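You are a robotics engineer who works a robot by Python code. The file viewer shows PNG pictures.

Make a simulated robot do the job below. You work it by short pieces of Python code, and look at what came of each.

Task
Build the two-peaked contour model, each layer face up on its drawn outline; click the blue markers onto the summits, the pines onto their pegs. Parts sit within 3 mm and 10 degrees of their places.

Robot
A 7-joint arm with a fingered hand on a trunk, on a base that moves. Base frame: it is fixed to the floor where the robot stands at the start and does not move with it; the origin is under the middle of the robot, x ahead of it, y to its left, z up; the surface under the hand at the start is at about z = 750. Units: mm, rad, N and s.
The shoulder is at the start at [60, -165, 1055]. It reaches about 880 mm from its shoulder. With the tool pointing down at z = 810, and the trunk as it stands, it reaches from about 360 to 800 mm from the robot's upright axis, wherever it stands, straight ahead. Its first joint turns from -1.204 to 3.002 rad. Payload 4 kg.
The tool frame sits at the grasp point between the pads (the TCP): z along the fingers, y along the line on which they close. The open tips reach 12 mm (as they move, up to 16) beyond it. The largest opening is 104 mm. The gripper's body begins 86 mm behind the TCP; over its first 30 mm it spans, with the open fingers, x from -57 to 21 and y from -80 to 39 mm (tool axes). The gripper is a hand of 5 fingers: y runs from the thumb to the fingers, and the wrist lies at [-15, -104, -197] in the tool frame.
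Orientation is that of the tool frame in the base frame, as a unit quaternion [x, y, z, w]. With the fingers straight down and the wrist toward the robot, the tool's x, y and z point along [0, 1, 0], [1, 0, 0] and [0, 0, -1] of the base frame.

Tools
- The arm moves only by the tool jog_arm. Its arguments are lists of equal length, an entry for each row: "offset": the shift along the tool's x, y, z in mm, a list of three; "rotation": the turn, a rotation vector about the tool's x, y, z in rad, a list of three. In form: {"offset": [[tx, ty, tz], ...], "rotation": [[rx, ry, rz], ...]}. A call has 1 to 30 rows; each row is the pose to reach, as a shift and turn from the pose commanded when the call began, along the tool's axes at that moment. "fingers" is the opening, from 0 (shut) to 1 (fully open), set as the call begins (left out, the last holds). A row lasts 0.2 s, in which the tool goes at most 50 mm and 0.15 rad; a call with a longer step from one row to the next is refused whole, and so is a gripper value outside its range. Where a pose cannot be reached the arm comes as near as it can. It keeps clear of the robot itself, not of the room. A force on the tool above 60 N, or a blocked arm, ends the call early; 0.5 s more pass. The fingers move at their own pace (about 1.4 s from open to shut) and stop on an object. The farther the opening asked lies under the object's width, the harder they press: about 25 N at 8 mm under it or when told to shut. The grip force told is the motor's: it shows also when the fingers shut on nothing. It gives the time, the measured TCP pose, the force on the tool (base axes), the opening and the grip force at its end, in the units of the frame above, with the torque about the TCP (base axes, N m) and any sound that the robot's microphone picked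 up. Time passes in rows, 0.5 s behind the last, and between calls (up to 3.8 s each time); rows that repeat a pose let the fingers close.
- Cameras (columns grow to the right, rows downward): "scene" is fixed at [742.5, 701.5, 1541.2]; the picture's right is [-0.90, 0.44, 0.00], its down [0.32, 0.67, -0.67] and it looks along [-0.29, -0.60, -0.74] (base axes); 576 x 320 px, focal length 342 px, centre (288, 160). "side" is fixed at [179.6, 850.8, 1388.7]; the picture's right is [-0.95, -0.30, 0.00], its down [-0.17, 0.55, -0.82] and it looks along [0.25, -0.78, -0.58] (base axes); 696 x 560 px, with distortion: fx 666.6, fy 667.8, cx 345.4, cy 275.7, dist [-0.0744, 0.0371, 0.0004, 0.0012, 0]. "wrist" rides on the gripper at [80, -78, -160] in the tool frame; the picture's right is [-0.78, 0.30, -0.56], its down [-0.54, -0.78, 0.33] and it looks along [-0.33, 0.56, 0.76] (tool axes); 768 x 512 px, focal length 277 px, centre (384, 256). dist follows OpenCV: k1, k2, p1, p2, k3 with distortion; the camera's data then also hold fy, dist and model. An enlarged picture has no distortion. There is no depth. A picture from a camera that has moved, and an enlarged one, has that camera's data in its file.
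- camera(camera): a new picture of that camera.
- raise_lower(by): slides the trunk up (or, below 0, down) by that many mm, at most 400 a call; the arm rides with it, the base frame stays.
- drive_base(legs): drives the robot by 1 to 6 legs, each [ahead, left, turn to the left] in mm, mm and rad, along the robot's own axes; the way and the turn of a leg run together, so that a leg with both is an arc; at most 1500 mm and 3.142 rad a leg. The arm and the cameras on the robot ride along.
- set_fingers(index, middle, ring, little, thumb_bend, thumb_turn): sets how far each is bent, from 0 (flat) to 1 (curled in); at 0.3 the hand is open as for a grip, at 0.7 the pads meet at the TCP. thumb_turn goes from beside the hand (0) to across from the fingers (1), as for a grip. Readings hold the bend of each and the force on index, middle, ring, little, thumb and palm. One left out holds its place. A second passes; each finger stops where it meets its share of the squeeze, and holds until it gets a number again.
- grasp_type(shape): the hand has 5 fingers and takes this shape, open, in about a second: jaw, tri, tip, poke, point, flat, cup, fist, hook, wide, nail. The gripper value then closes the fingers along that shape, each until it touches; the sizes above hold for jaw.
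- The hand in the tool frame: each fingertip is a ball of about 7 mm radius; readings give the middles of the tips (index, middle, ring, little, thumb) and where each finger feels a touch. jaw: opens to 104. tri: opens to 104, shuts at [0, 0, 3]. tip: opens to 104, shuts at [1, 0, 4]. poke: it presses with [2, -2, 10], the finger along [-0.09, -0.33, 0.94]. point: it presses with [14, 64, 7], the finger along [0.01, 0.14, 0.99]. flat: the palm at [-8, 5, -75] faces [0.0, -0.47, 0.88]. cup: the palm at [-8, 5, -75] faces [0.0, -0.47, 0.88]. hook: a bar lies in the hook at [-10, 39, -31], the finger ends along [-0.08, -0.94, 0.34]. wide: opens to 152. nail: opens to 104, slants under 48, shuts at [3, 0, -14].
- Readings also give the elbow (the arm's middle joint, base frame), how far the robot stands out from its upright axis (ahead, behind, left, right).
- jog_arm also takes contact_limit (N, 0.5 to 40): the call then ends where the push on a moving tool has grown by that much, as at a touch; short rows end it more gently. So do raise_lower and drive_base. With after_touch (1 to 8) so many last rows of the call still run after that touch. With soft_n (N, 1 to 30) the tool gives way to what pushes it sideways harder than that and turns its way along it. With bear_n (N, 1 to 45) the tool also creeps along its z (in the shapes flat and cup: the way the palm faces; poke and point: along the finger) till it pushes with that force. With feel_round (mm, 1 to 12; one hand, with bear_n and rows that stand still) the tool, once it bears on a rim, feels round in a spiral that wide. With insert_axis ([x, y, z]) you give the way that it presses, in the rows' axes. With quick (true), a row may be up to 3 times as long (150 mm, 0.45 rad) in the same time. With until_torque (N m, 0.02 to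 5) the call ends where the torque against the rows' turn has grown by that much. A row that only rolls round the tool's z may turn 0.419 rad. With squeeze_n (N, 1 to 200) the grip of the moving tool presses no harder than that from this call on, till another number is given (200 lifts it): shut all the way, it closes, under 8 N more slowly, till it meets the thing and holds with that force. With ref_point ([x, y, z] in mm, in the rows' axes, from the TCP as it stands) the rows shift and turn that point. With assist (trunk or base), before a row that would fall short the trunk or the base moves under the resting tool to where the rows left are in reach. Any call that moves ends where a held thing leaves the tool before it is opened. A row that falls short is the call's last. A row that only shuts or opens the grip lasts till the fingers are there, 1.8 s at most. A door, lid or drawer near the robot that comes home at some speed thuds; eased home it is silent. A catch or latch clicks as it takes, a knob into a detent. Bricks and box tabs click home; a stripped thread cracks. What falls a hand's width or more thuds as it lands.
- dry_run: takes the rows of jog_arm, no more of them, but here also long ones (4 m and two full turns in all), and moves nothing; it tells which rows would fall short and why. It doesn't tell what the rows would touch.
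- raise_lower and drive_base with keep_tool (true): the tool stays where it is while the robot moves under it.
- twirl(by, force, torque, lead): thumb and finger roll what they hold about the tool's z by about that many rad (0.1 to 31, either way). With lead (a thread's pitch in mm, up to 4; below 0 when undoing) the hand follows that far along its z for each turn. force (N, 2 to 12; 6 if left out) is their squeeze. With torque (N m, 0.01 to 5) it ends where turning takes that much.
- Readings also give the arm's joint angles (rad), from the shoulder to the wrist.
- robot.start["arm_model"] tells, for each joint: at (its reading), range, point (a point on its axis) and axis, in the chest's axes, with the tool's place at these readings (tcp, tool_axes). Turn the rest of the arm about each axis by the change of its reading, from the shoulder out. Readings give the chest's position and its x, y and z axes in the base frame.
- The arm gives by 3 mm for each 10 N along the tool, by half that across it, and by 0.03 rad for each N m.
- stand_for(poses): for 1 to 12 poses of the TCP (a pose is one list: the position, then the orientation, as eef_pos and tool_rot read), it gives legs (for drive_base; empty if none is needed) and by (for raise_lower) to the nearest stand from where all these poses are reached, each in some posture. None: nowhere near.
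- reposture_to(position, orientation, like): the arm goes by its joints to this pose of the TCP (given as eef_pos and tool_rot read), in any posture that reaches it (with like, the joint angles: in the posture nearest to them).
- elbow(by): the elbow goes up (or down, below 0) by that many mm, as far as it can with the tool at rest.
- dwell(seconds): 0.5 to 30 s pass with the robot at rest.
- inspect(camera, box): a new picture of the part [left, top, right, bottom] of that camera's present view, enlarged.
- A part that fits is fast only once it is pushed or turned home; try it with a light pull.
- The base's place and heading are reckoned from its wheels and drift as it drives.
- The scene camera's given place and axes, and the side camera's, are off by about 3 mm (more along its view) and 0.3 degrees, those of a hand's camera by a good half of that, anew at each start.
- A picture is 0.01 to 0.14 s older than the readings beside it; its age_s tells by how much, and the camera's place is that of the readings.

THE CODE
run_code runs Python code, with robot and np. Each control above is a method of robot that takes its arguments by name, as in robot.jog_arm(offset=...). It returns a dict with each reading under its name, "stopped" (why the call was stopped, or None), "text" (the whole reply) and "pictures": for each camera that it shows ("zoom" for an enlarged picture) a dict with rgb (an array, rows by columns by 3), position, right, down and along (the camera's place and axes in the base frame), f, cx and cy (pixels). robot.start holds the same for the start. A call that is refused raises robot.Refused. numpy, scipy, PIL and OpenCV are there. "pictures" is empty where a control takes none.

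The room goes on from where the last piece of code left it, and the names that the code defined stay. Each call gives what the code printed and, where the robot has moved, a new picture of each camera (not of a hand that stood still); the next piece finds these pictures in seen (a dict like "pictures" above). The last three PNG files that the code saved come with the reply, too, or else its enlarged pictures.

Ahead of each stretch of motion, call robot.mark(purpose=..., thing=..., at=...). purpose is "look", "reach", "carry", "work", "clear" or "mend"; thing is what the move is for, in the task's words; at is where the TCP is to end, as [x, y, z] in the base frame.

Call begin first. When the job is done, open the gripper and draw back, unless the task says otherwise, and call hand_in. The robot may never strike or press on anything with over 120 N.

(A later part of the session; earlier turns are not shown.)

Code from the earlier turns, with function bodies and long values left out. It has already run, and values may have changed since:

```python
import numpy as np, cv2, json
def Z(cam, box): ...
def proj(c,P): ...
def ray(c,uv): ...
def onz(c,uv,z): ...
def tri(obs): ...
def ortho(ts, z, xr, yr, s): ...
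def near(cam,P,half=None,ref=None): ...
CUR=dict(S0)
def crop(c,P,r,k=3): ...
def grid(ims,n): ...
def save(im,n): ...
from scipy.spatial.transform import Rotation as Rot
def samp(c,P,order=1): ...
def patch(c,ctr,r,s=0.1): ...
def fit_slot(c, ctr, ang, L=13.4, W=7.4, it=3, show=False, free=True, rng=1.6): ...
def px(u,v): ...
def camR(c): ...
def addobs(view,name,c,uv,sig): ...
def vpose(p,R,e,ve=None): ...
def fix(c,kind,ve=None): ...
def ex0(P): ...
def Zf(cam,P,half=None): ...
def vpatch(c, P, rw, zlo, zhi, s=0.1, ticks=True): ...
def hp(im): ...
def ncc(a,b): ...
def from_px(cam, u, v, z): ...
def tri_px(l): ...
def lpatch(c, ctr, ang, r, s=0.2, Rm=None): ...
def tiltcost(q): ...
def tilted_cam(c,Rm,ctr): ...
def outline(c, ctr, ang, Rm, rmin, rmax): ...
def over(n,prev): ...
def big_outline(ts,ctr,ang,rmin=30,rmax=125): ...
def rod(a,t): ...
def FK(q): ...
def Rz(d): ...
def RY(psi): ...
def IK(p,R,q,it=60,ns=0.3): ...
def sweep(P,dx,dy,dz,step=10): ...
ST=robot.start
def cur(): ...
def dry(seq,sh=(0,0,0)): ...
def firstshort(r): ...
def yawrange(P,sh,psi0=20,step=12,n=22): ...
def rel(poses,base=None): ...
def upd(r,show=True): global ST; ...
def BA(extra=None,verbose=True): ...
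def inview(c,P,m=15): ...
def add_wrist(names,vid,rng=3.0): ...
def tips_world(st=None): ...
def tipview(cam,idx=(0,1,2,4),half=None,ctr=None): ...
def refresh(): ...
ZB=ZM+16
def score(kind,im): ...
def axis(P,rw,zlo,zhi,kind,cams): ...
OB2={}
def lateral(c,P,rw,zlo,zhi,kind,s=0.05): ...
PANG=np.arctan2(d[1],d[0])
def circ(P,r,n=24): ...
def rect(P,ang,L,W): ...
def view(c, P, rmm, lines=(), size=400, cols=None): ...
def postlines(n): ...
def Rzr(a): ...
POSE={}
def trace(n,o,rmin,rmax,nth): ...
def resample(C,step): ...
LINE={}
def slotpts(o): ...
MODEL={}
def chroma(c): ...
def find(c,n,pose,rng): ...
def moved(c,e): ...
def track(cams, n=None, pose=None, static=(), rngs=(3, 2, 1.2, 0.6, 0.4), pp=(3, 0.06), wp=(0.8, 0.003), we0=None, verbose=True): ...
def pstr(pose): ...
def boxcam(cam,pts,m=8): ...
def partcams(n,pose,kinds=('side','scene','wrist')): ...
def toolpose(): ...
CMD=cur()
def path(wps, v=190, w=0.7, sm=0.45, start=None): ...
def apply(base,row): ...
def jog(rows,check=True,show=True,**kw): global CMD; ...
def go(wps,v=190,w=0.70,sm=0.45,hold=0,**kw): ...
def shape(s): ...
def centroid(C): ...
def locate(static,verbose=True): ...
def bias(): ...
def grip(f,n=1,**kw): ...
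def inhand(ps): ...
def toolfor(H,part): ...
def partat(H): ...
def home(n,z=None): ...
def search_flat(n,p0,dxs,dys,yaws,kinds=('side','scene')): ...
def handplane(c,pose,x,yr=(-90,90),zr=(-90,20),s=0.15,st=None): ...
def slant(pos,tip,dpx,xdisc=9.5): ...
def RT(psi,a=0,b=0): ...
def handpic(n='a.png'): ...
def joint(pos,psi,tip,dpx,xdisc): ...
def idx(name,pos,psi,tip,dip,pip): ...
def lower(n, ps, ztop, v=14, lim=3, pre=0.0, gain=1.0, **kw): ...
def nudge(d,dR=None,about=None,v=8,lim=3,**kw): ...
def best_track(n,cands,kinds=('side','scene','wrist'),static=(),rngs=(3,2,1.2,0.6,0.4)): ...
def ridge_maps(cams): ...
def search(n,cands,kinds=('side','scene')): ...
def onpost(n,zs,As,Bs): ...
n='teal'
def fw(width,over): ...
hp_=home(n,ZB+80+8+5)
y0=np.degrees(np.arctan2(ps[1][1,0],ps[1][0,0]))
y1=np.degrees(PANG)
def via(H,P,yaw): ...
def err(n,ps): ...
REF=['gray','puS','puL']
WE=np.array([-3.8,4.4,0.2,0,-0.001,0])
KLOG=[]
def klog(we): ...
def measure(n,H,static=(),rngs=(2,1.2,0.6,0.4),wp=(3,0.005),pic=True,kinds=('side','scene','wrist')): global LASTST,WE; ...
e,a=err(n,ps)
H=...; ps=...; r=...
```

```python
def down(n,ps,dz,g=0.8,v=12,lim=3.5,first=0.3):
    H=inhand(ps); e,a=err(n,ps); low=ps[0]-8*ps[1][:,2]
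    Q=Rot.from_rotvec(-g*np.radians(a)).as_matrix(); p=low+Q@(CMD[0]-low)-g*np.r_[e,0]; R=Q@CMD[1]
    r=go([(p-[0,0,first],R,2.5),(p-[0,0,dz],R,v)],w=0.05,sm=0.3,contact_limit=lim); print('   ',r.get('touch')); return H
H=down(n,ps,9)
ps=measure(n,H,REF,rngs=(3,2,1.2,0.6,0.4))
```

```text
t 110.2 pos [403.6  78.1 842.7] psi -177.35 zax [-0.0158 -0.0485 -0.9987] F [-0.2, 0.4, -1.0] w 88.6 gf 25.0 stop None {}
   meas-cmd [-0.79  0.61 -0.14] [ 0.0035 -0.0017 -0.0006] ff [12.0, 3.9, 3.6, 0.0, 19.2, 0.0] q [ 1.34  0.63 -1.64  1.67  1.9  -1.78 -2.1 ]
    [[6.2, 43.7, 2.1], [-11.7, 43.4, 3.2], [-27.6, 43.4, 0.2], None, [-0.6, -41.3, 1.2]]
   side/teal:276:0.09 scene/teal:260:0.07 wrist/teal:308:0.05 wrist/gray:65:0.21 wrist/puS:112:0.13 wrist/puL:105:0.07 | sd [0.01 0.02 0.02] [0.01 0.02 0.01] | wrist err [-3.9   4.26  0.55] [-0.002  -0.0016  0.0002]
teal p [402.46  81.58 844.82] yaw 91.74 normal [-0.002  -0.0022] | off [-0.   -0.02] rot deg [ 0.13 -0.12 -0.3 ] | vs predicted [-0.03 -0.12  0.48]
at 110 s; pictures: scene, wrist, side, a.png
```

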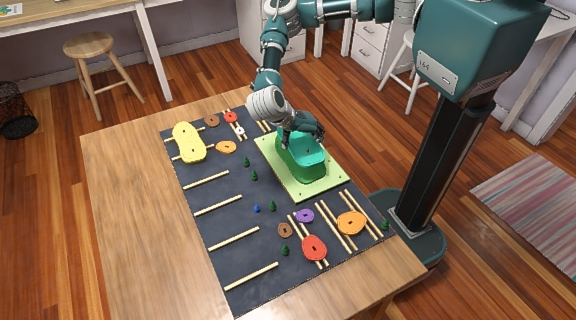

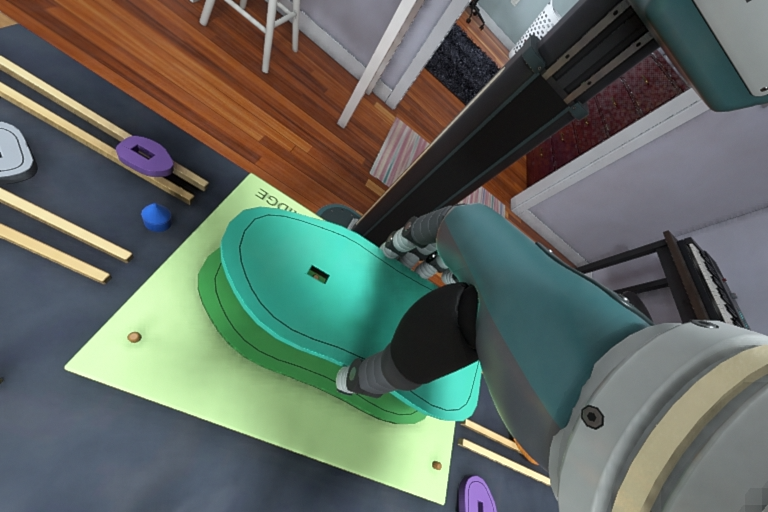

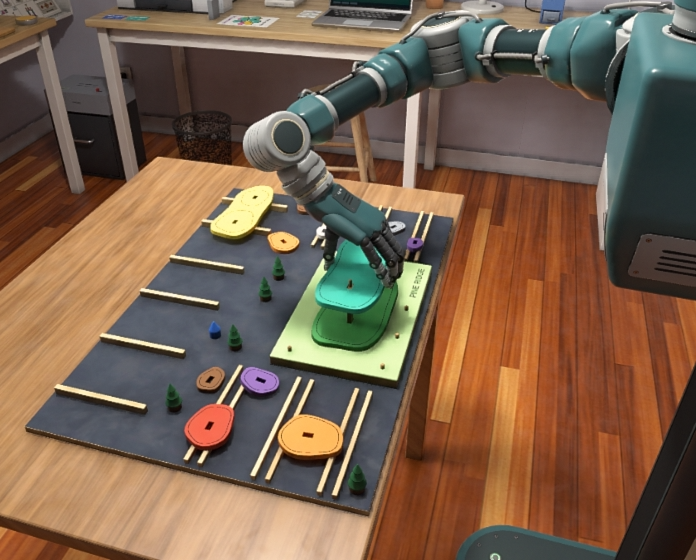

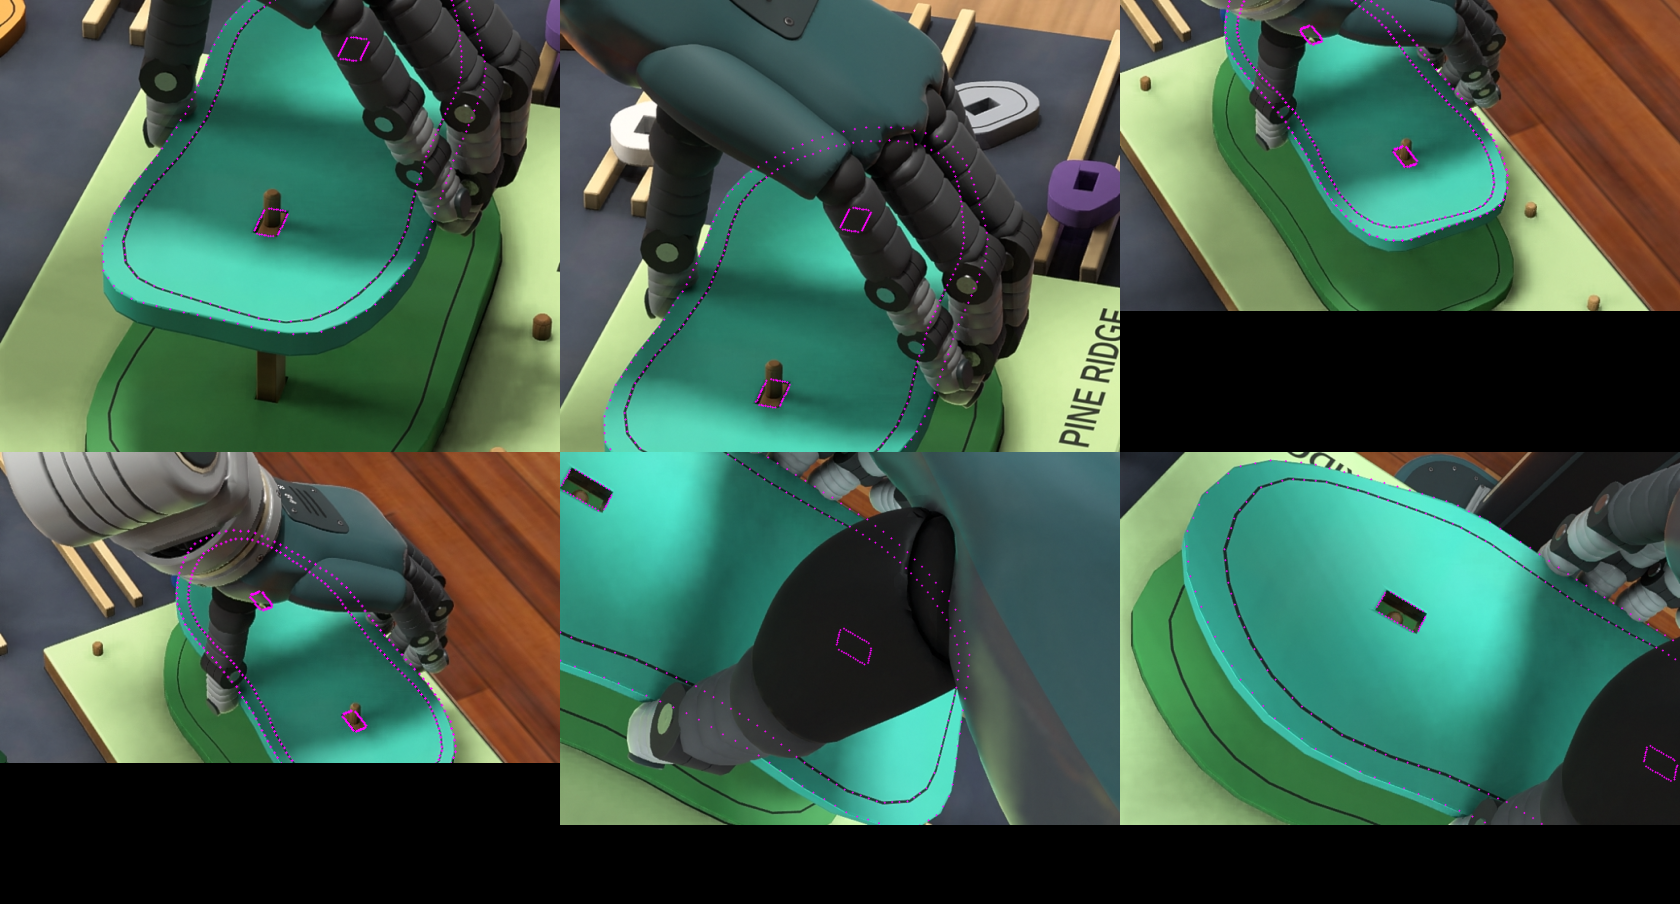

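```python
H=down(n,ps,45.5,g=0.3,v=18,first=0.5); print(np.round(tips_world(),1))
ps=measure(n,H,['puS','puL'],rngs=(3,2,1.2,0.6,0.4))
```

```text
t 113.5 pos [403.5  76.5 797.4] psi -177.35 zax [-0.0158 -0.0485 -0.9987] F [-1.1, -0.6, -1.1] w 88.6 gf 25.2 stop None {}
   meas-cmd [-0.9  -1.    0.05] [ 0.0041 -0.0023 -0.0022] ff [12.3, 3.6, 4.0, 0.0, 19.0, 0.0] q [ 1.29  0.61 -1.69  1.6   1.84 -1.72 -2.16]
    [[5.2, 44.1, 2.5], [-11.9, 44.1, 4.0], [-28.4, 44.0, 0.2], None, [0.0, -41.4, 0.7]]
[[355.6  67.8 793.9]
 [355.   85.1 792.6]
 [354.7 100.9 796.3]
 [352.7 117.4 810.9]
 [449.2  79.5 792.4]]
   side/teal:201:0.05 scene/teal:203:0.06 wrist/teal:236:0.04 wrist/puS:95:0.14 | sd [0.01 0.03 0.02] [0.01 0.03 0.01] | wrist err [-4.2   3.74 -0.08] [-0.0003 -0.0006  0.0009]
teal p [402.97  81.29 799.36] yaw 92.05 normal [-0.0032 -0.0188] | off [ 0.52 -0.17] rot deg [ 1.08 -0.19  0.  ] | vs predicted [ 0.5  -0.3   0.04]
at 114 s; pictures: scene, wrist, side, a.png
```

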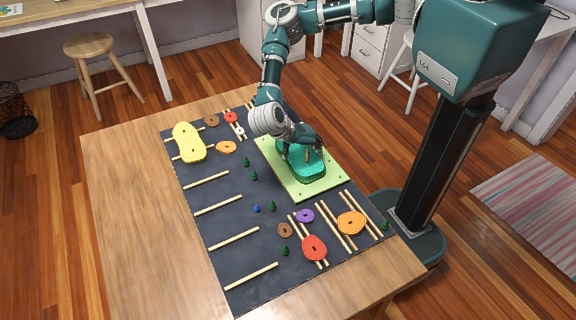

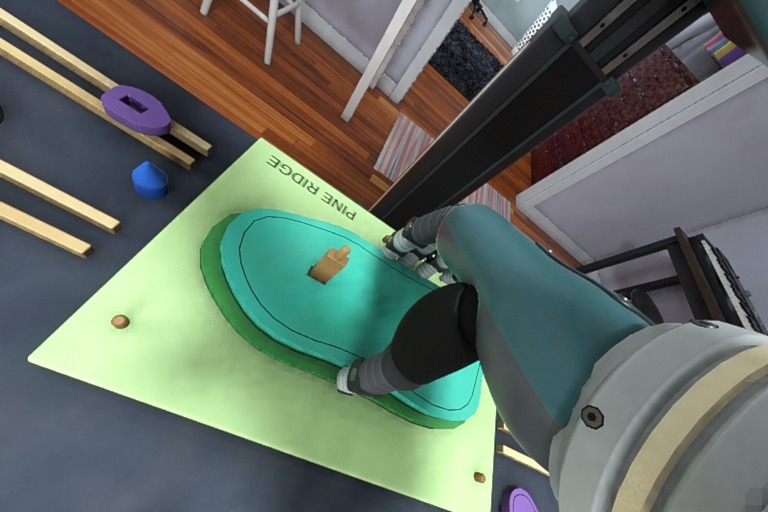

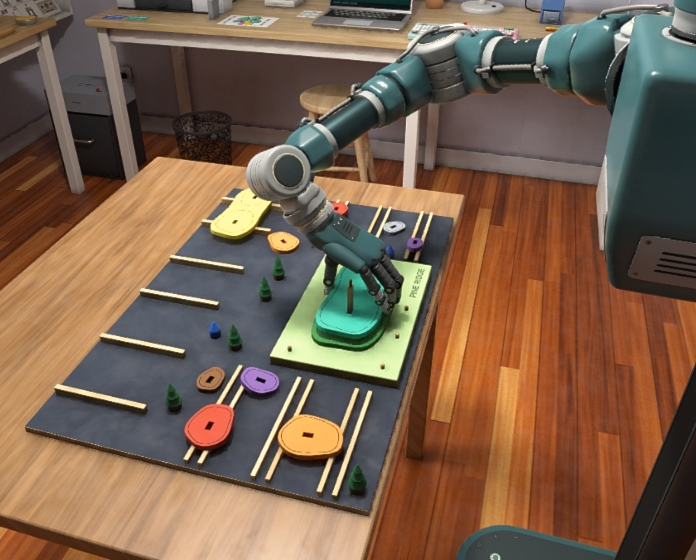

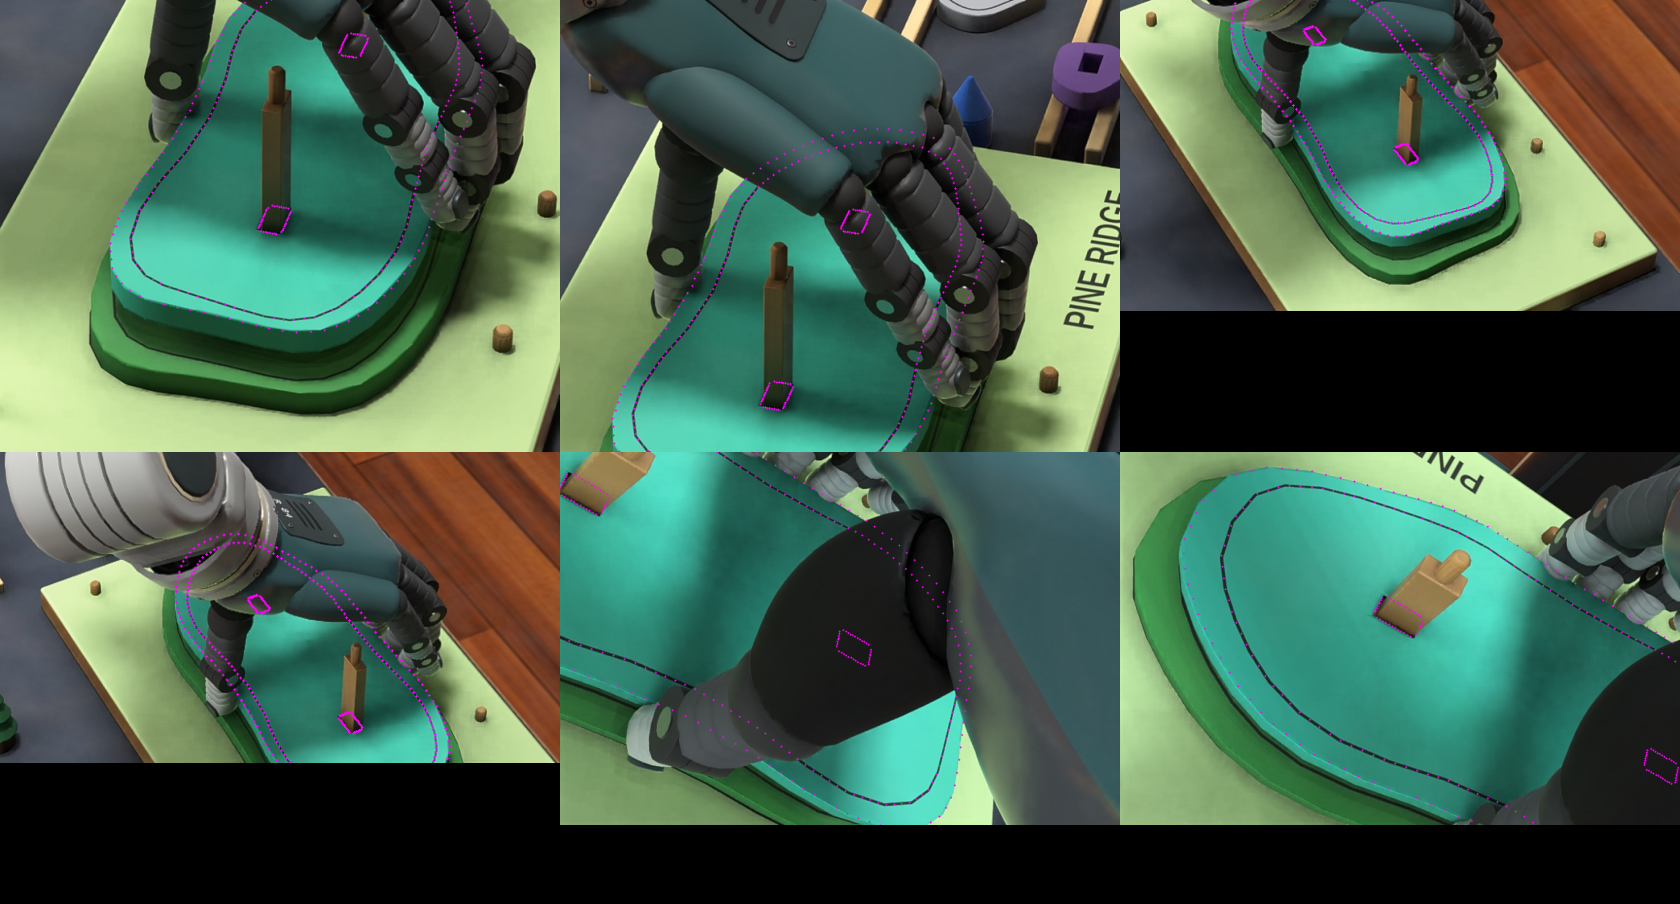

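```python
r=go([(CMD[0]+[0,0,-1.8],CMD[1],8)],sm=0.2,contact_limit=3)
robot.mark(purpose='clear',thing='teal layer',at=[420.0,70.0,875.0])
r=grip(0.62,1)
def seated(n):
    p0=search(n,onpost(n,home(n)[0][2]+np.arange(0,12,1.),np.arange(-6,7,1.5),np.arange(-8,9,2.))) if LINE[n] else home(n)
    ps,we,_=track(partcams(n,p0,('side','scene')),n,p0); e,a=err(n,ps)
    print('seated?',n,'dz',round(ps[0][2]-home(n)[0][2],2),'off',np.round(e,2),'rot',np.round(a,2)); POSE[n]=ps; return ps
ps=seated(n)
```

```text
t 114.8 pos [403.7  76.3 796.7] psi -177.27 zax [-0.0172 -0.0499 -0.9986] F [0.7, 0.7, -1.3] w 88.3 gf 25.2 stop stopped in row 3: the force on the tool changed by as much as was asked; the commanded pose now lies on the row's line, as far along as the tool got {}
   meas-cmd [0. 0. 0.] [0. 0. 0.] ff [11.7, 3.8, 3.5, 0.1, 19.5, 0.0] q [ 1.29  0.61 -1.69  1.61  1.84 -1.72 -2.16]
t 115.8 pos [403.7  78.2 795.7] psi -177.27 zax [-0.0172 -0.0499 -0.9986] F [0.6, 1.8, 0.5] w 92.9 gf 0.1 stop None {}
   meas-cmd [ 0.   1.9 -1. ] [0. 0. 0.] ff [0.1, 0.1, 0.1, 0.0, 0.8, 0.0] q [ 1.29  0.61 -1.69  1.6   1.84 -1.72 -2.16]
   tips [[5.7, 50.5, 4.8], [-10.9, 51.1, 4.0], [-27.6, 51.8, 0.1], [-43.1, 50.1, -15.3], [-0.1, -49.0, 3.6]]
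   side/teal:212:0.04 scene/teal:238:0.08 | sd [0.01 0.03 0.03] [0.02 0.03 0.01] | wrist err [0. 0. 0.] [0. 0. 0.]
seated? teal dz -0.08 off [ 0.32 -0.25] rot [-0.07  0.06 -0.13]
at 116 s; pictures: scene, wrist, side, 940_zoom.png, 941_zoom.png, 942_zoom.png
```

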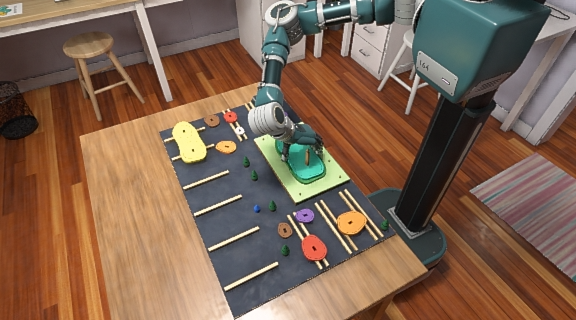

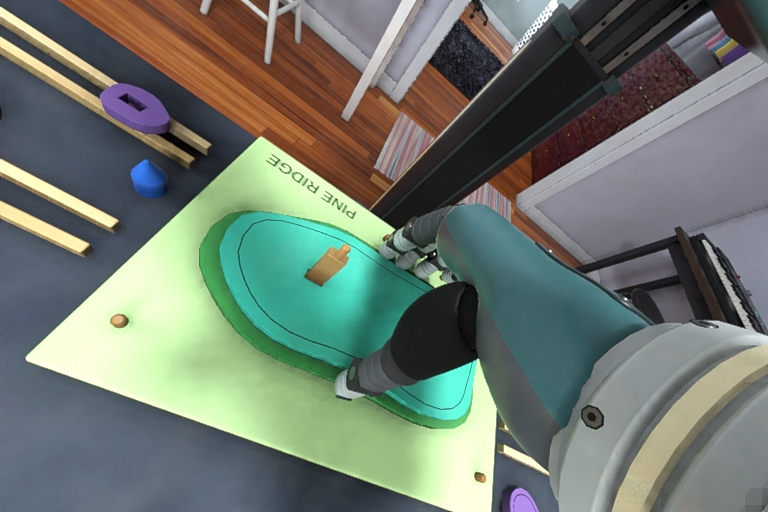

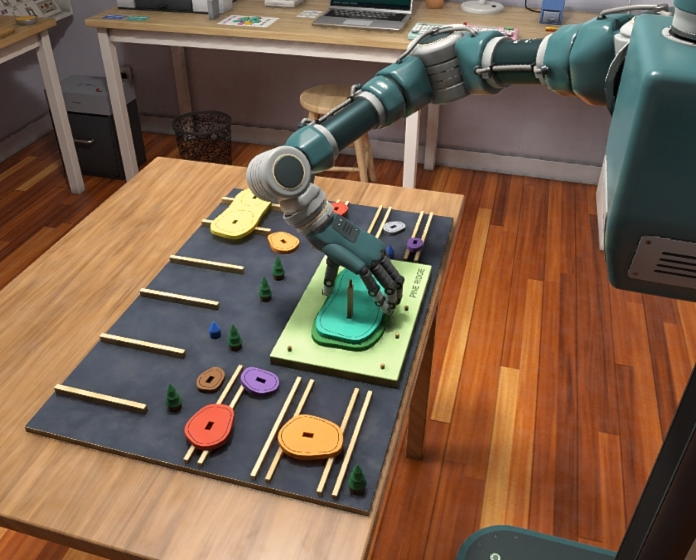

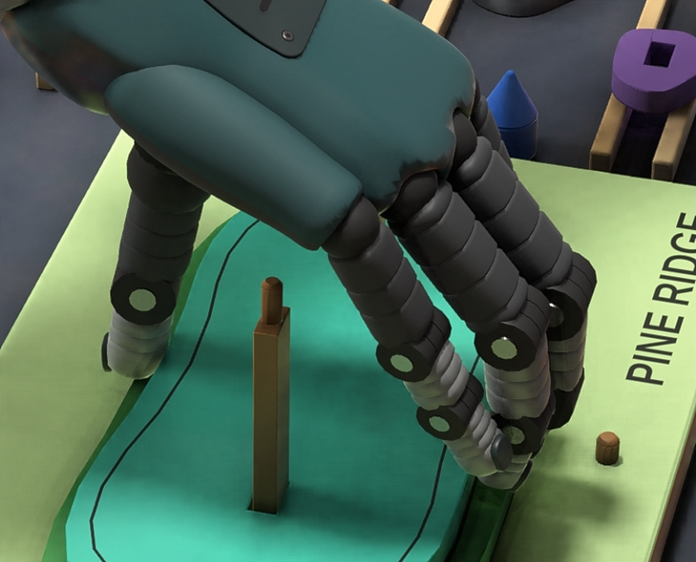

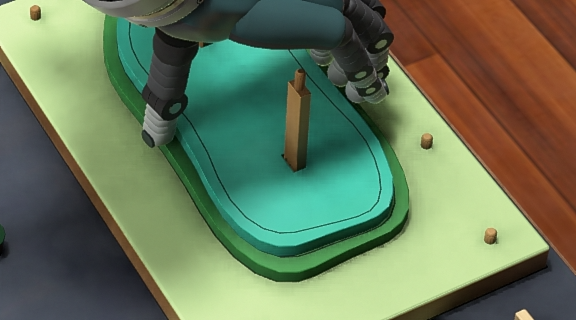

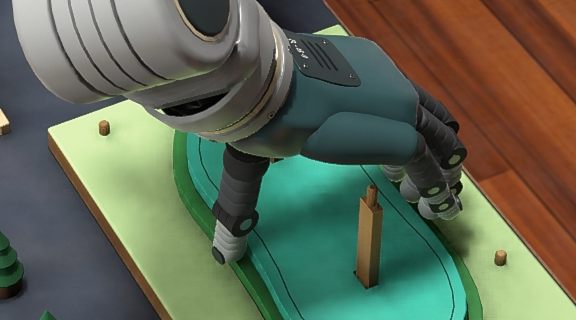

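```python
n='yel'; p,R=POSE[n]; Rg=RT(1.0,-0.7,4)
Cw=p+R@np.array([1.8,1.05,0]); Cw[2]=775.8
tcp=Cw-Rg@np.array([-3,0.5,4.0]); print(tcp)
robot.mark(purpose='reach',thing='yellow layer (third)',at=tcp.round(1).tolist())
r=go([(CMD[0]+[0,0,76],CMD[1],140),(np.array([480,20,880.]),RT(120,0,3)),(np.array([610,-80,865.]),RT(55,0,3)),(tcp+[0,0,30],Rg)],w=0.735,sm=0.5,fingers=0.59)
WE=np.zeros(6)
def locate(static,verbose=True,rngs=(2,2,2,1.2,0.6,0.4)):
    global WE
    refresh(); cams=[]
    for s_ in static: cams+=partcams(s_,POSE[s_],['wrist'])
    _,we,st=track(cams,None,None,static,rngs=rngs,wp=(4,0.006),we0=WE,verbose=verbose)
    c=CUR['wrist']; d=np.array(ST['eef_pos'])-c['position']; e=we[:3]+np.cross(we[3:],d)
    N=sum(len(v) for v in st.values()); print('   TCP error by wrist camera',np.round(e,2),N)
    if N>120: WE=we; klog(we)
    return np.array(ST['eef_pos'])+e
true=locate(['yel','orS']); print(true-CMD[0])
```

```text
[ 685.20502287 -125.93286626  779.99310371]
t 122.5 pos [ 685.9 -125.9  809.8] psi 1.03 zax [ 0.0121  0.0637 -0.9979] F [0.7, -0.1, 0.8] w 90.9 gf 0.1 stop None {}
   meas-cmd [ 0.69  0.03 -0.19] [-0.0062 -0.0012  0.0004] ff [0.0, 0.0, 0.0, 0.0, 0.1, 0.0] q [ 1.45  0.88 -1.87  1.18  1.41 -0.53  0.46]
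   wrist/yel:263:0.07 wrist/orS:258:0.07 | sd [3. 3. 3.] [3.44 3.44 3.44] | wrist err [-1.39 -0.08 -0.49] [ 0.0002 -0.0003  0.001 ]
   TCP error by wrist camera [-1.27  0.04 -0.48] 521
[-0.57069235  0.07036149 -0.67105778]
at 123 s; pictures: scene, wrist, side, 948_zoom.png, 949_zoom.png, 950_zoom.png
```

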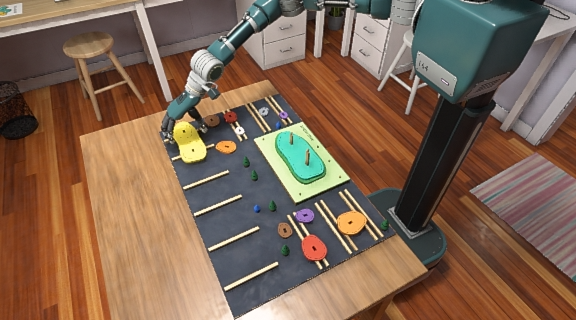

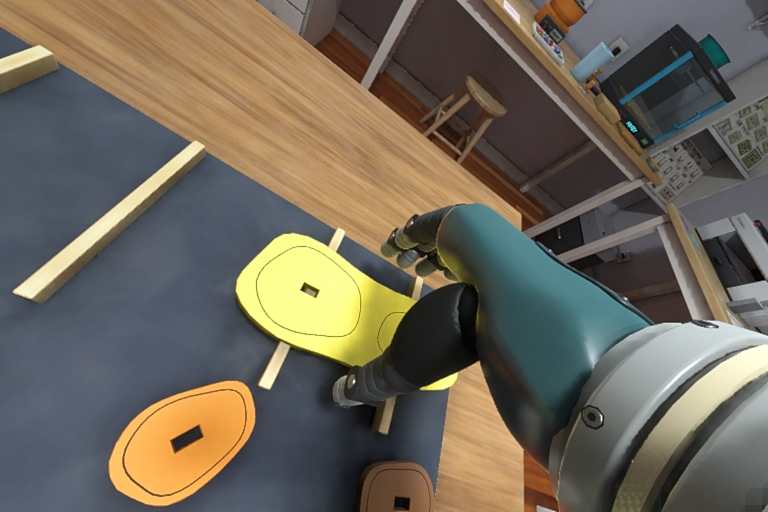

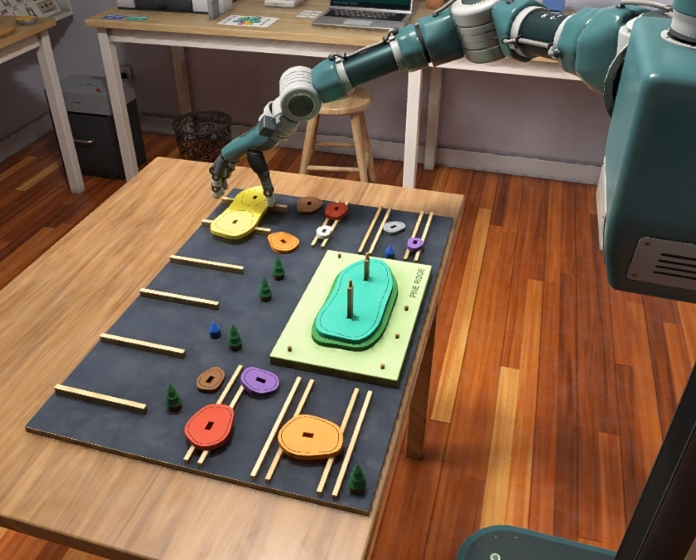

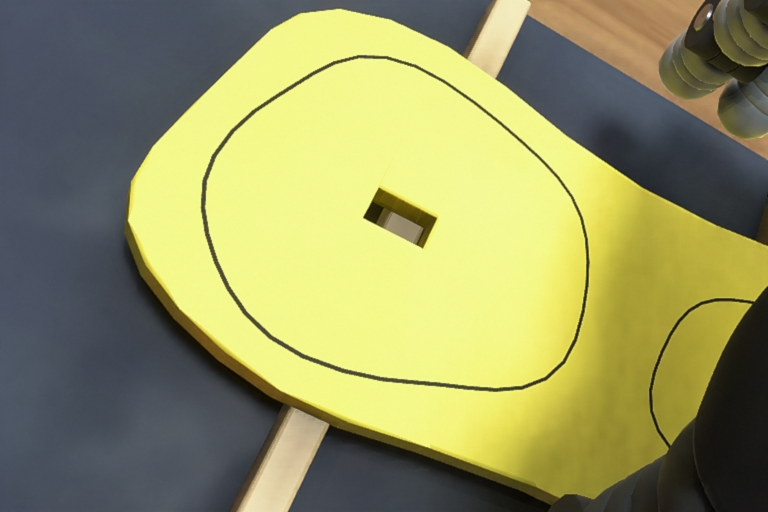

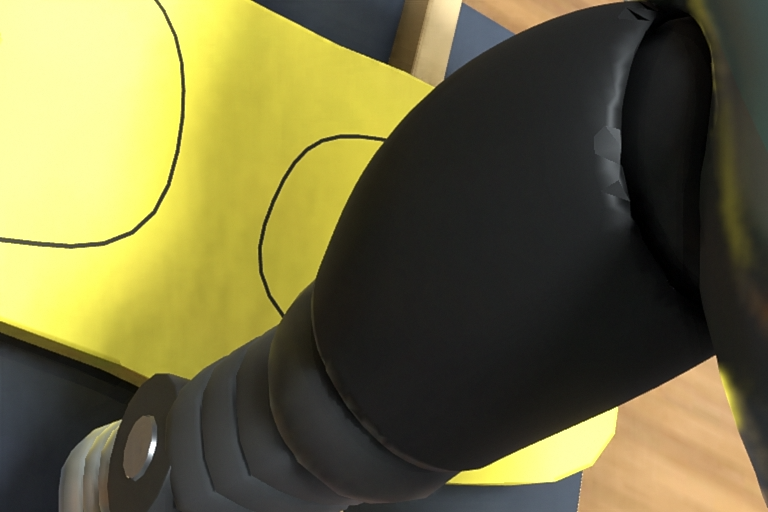

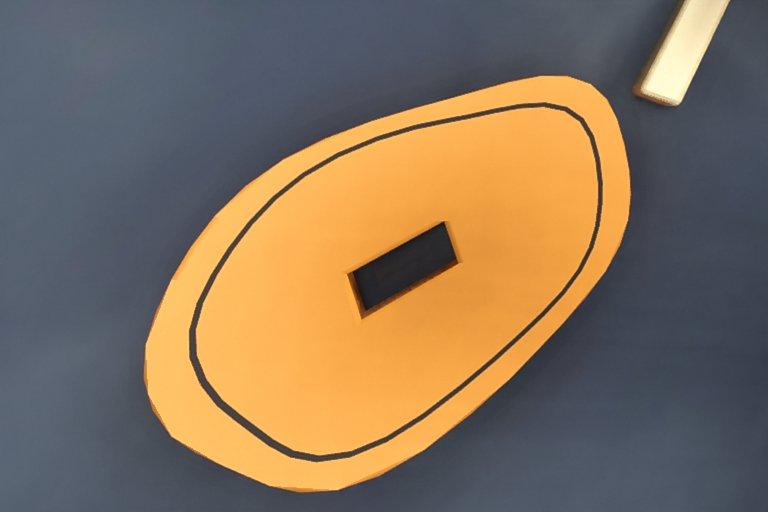

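```python
off=true-CMD[0]
r=go([(tcp-off*0.8+[-1,0,0],Rg,50)]); 
r=grip(round(fw(69.3,4.5),3),2); print(r.get('touch'),r.get('mean force'),np.round(tips_world()[:,2],1))
ps,we,_=track(partcams(n,POSE[n])+partcams('orS',POSE['orS'],['wrist']),n,POSE[n],['orS'],wp=(3,0.005),we0=WE); print(pstr(ps),'\n',pstr(POSE[n]))
handpic()
```

```text
t 124.0 pos [ 686.5 -125.8  780.5] psi 1.03 zax [ 0.0121  0.0637 -0.9979] F [0.1, -0.6, -0.3] w 90.9 gf 0.0 stop None {}
   meas-cmd [ 1.84  0.19 -0.03] [-0.0062 -0.0012  0.0004] ff [0.0, 0.0, 0.0, 0.1, 0.0, 0.1] q [ 1.39  0.85 -1.87  1.13  1.41 -0.48  0.45]
t 125.6 pos [ 686.7 -125.7  780.6] psi 1.03 zax [ 0.0121  0.0637 -0.9979] F [0.0, -0.3, 0.6] w 64.7 gf 7.1 stop None {}
   meas-cmd [2.04 0.29 0.07] [-0.0062 -0.0012  0.0004] ff [7.2, 2.9, 1.6, 0.0, 11.4, 0.0] q [ 1.39  0.85 -1.87  1.13  1.41 -0.48  0.45]
   tips [[6.0, 38.8, 4.0], [-11.5, 39.2, 3.4], [-28.1, 40.0, 0.7], [-42.6, 34.2, -11.6], [0.0, -41.5, 3.0]]
[[7.0, 35.1, 3.8], [-11.4, 33.5, 3.5], [-27.8, 34.8, 0.0], None, [1.4, -37.4, 2.9]] [-0.04, 0.0, 0.16] [777.5 777.  778.6 789.9 777.1]
   side/yel:396:0.04 scene/yel:371:0.07 wrist/yel:216:0.06 wrist/orS:228:0.07 | sd [0.01 0.02 0.01] [0.01 0.02 0.01] | wrist err [-2.03  0.8  -1.3 ] [-0.0008  0.0003 -0.0018]
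p [ 682.95 -130.53  779.82] yaw 90.69 normal [-0.0023 -0.    ] 
 p [ 686.92 -130.4   779.9 ] yaw 92.11 normal [0. 0.]
at 126 s; pictures: scene, wrist, side, a.png
```

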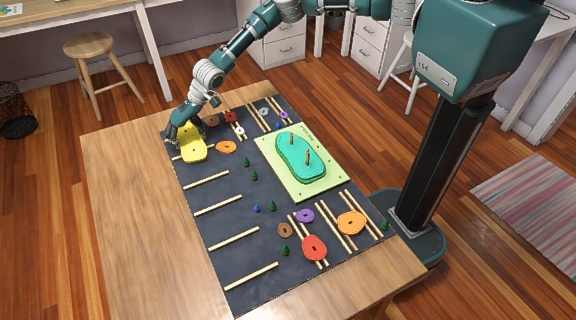

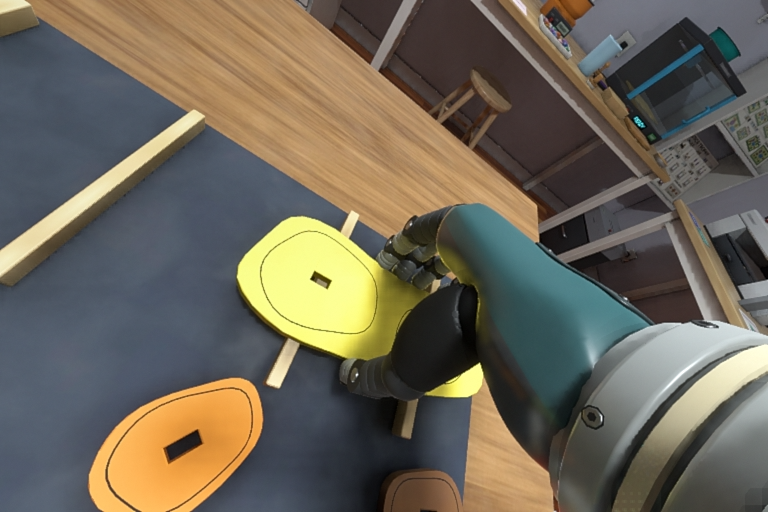

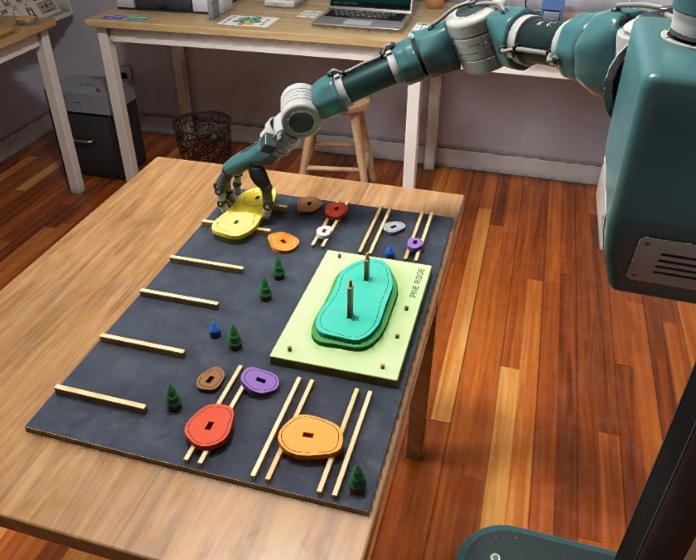

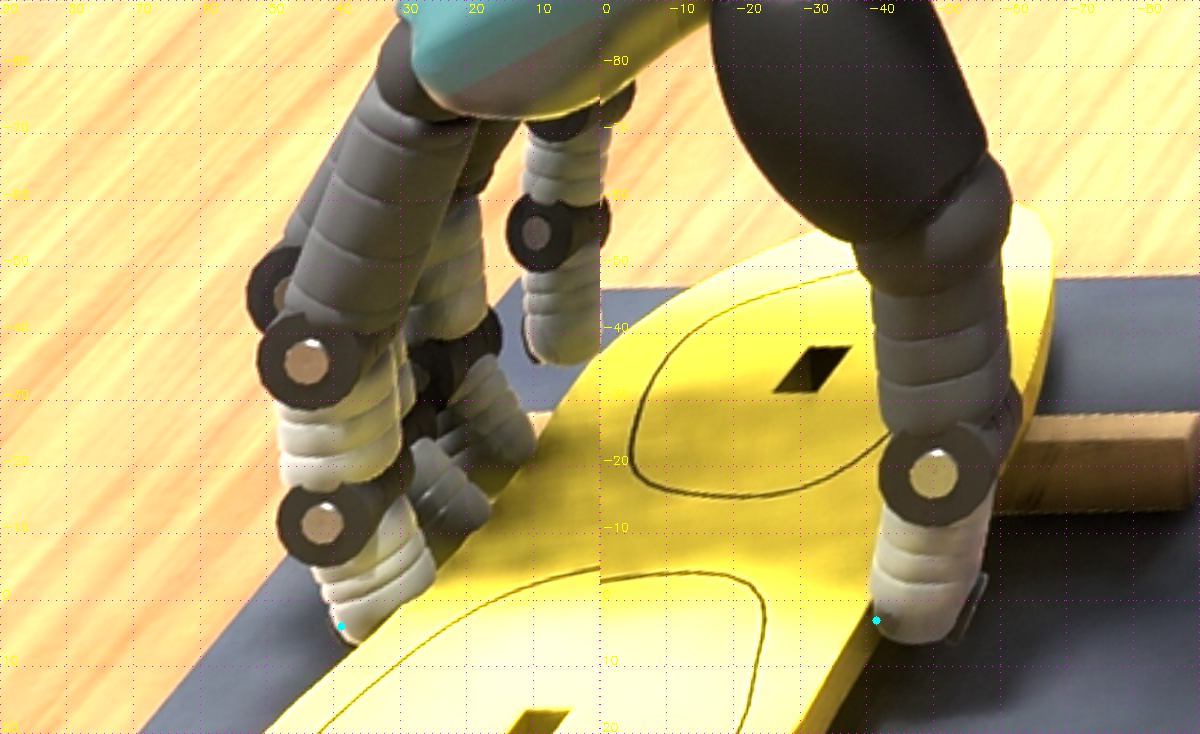

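```python
import inspect as _i
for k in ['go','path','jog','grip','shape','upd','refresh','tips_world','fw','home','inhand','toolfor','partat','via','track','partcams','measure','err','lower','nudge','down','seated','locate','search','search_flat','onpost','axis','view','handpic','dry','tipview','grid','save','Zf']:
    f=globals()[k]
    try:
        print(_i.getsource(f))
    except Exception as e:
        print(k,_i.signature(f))
print(cur(),CMD,ps,WE)
for k in POSE: print(k,np.round(POSE[k],2))
```

```text
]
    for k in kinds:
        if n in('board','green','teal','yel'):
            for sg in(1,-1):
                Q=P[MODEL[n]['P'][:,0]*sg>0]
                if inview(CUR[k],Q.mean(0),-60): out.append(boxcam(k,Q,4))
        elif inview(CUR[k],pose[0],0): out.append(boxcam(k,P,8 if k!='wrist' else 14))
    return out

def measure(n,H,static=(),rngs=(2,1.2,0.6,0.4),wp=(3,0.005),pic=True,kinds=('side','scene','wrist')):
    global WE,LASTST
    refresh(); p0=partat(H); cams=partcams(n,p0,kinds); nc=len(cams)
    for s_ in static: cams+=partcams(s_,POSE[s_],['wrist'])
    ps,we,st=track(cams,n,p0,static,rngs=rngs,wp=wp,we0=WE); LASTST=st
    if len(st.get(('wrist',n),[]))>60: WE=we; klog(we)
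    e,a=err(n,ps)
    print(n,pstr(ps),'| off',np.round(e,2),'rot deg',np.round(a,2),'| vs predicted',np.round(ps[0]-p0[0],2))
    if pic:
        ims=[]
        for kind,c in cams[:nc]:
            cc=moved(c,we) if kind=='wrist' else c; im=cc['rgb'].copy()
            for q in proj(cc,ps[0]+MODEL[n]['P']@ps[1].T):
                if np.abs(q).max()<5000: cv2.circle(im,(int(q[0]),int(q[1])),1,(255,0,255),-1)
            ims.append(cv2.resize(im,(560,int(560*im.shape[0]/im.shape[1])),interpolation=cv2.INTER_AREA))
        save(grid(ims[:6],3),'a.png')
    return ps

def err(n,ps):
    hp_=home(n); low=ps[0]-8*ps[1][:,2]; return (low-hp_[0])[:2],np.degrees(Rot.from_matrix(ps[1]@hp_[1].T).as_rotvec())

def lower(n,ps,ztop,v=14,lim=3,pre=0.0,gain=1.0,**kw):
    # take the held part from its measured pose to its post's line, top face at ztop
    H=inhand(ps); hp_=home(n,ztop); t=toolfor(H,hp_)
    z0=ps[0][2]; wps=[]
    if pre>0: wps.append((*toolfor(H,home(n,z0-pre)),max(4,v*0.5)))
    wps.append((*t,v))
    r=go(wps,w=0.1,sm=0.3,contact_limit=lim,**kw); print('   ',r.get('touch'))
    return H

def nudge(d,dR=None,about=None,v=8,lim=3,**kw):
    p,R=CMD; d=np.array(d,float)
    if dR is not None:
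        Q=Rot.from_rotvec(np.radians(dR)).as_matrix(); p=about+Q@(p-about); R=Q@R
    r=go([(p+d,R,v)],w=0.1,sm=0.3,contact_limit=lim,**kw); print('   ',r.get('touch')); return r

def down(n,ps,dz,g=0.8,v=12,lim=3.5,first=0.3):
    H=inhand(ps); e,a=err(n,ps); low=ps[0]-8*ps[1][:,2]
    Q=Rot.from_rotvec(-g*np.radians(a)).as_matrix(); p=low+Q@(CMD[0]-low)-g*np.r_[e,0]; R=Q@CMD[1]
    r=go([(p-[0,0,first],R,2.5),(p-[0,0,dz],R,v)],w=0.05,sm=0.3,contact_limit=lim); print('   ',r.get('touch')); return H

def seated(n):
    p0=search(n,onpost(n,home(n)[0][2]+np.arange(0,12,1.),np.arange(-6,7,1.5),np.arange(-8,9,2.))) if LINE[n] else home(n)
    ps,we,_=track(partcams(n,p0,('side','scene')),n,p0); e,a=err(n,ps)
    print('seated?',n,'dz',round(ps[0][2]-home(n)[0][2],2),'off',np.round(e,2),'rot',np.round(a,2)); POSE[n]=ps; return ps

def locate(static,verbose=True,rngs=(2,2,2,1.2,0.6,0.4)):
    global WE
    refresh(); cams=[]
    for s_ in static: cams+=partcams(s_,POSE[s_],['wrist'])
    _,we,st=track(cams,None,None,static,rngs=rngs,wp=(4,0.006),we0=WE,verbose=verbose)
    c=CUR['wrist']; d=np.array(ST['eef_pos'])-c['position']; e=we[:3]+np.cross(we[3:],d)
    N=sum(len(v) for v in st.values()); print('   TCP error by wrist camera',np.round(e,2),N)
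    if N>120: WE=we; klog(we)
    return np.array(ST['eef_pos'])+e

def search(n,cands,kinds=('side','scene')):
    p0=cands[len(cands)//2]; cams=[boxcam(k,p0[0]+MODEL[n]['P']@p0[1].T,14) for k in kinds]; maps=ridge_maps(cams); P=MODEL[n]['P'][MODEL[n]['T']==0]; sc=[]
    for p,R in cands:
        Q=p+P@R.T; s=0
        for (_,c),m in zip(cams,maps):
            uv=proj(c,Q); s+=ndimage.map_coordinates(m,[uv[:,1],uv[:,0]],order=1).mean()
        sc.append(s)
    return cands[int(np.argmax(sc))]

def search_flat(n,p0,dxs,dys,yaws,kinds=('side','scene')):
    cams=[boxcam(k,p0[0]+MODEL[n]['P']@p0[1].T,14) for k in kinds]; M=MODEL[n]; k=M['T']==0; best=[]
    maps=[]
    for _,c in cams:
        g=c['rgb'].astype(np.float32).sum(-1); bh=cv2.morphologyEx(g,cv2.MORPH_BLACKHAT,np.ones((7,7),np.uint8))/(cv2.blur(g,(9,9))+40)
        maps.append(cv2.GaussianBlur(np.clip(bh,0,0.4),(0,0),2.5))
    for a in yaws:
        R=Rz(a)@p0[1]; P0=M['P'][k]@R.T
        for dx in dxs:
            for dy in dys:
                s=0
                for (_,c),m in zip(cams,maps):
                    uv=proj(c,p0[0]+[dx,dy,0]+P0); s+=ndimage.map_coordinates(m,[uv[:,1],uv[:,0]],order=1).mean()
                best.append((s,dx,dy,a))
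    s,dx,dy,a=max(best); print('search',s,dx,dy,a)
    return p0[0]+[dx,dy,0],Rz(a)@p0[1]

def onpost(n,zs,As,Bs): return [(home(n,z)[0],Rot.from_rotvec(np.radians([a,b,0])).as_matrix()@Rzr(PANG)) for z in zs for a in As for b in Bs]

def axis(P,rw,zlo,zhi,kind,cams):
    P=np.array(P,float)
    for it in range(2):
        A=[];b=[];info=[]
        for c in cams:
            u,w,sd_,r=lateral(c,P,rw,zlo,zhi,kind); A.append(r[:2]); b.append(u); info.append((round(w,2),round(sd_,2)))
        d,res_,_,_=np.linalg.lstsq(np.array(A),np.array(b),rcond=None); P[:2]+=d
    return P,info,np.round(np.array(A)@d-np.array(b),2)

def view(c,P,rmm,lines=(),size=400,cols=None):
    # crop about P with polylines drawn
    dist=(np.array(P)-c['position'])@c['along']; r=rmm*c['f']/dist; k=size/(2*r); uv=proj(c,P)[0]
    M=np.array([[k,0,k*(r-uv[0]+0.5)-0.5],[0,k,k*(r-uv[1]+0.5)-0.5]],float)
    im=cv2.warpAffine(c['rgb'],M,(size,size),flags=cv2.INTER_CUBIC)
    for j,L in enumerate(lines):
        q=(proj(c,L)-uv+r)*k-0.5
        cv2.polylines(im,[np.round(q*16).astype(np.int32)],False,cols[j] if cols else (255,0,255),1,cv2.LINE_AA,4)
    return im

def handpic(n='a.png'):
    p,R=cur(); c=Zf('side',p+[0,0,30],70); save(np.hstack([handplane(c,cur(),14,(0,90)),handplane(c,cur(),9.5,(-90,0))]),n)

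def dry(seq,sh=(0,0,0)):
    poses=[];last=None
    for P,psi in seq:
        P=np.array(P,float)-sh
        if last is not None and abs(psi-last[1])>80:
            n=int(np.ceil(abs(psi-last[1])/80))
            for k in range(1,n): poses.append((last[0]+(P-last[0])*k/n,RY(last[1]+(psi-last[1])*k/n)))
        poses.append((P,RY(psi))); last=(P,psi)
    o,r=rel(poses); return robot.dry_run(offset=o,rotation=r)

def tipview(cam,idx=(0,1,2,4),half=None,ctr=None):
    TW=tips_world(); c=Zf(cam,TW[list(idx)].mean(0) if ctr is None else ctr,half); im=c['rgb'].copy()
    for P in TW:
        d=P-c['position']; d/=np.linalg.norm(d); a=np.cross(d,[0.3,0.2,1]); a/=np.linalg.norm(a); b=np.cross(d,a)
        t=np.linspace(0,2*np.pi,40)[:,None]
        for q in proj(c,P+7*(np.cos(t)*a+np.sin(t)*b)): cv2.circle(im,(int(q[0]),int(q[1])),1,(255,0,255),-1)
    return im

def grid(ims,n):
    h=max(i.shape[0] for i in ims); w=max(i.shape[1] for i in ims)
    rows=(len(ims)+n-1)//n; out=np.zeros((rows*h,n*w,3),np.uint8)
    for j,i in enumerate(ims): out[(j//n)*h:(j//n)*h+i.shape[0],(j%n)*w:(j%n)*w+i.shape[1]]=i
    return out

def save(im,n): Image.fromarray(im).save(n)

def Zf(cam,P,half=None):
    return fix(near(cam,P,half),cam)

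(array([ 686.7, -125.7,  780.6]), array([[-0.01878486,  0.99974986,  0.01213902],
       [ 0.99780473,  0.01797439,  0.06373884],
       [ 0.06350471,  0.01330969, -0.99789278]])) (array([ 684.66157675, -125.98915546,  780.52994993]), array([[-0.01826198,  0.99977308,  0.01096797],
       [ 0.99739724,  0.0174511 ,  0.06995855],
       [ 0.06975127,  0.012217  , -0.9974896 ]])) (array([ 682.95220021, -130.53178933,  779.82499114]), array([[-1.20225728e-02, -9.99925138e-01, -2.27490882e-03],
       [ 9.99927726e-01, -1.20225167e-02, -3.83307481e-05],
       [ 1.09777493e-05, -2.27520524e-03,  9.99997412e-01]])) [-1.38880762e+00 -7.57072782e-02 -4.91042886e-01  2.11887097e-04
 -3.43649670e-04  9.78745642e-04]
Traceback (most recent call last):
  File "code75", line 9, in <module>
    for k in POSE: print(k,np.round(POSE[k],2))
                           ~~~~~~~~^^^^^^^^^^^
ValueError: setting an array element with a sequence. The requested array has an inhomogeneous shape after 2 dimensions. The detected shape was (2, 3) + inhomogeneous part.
at 126 s; pictures: none, as the robot has not moved
```

```python
for k in POSE: print(k,pstr(POSE[k]))
print(OB2)
```

```text
orL p [386.88 345.1  775.94] yaw 5.77 normal [0. 0.]
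redL p [506.99 368.54 775.93] yaw 91.90 normal [0. 0.]
brL p [ 588.32 -207.91  767.88] yaw -81.01 normal [0. 0.]
puL p [480.5  272.63 772.54] yaw -179.97 normal [-0.1952 -0.0063]
gray p [ 411.85 -172.02  767.89] yaw 54.14 normal [0. 0.]
white p [ 523.13 -108.45  775.94] yaw 92.01 normal [0. 0.]
orS p [583.66 -64.33 767.88] yaw -39.15 normal [0. 0.]
redS p [ 527.34 -190.25  775.93] yaw 92.06 normal [0. 0.]
brS p [547.96 288.13 767.89] yaw -93.72 normal [0. 0.]
puS p [ 360.28 -119.59  775.95] yaw 92.39 normal [0. 0.]
green p [402.71  81.95 783.81] yaw 92.57 normal [0.0007 0.0005]
teal p [402.81  81.37 791.8 ] yaw 91.91 normal [0.0011 0.0013]
yel p [ 686.92 -130.4   779.9 ] yaw 92.11 normal [0. 0.]
board p [402.48  81.61 775.89] yaw 92.04 normal [0. 0.]
{'postA': array([400.7605074 , 129.94638494, 855.88535606]), 'postB': array([404.2053432 ,  33.28188732, 839.88535606]), 'peg1': array([463.81447566, 209.15649033, 782.89210682]), 'peg2': array([470.56720823, -34.32709245, 782.86953273]), 'peg3': array([332.0562144 , 204.25227201, 782.50120846]), 'peg4': array([328.52461257, 137.3372083 , 782.32987522]), 'peg5': array([330.97554067,  70.3919613 , 782.41239691]), 'pine1': array([572.36224778, 341.84900241, 803.48968931]), 'pine2': array([547.75504286, 210.00975794, 803.08353261]), 'pine3': array([552.24341329,  90.11977391, 803.73671048]), 'pine4': array([554.32871145,  30.4236491 , 803.13033797]), 'pine5': array([311.58258762, 390.09256749, 802.38041111]), 'mk1': array([588.36247561, 194.62806255, 785.33396382]), 'mk2': array([395.67716387, -82.23933003, 787.34961394])}
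at 126 s; pictures: none, as the robot has not moved
```

```python
H=inhand(ps)
tgt=toolfor(H,home('yel',ZB+80+8+5))
robot.mark(purpose='carry',thing='yellow layer',at=tgt[0].tolist())
p,R=CMD
r=go([(p+[0,0,8],R,25),(p+[-5,3,45],R,100),via(H,(600,-70,885),PANG),via(H,(440,62,884),PANG),(*tgt,80)],v=170)
print(r['fingertips'])
ps=measure('yel',H,static=['puL','brS','orL'],rngs=(3,3,2,1.2,0.6,0.4))
```

```text
Traceback (most recent call last):
  File "code78", line 5, in <module>
    r=go([(p+[0,0,8],R,25),(p+[-5,3,45],R,100),via(H,(600,-70,885),PANG),via(H,(440,62,884),PANG),(*tgt,80)],v=170)
  File "code23", line 37, in go
    return jog(rows,**kw)
  File "code23", line 21, in jog
    rows=np.array(rows,float); assert len(rows)<=30,len(rows)
                                      ^^^^^^^^^^^^^
AssertionError: 35
at 126 s; pictures: none, as the robot has not moved
```

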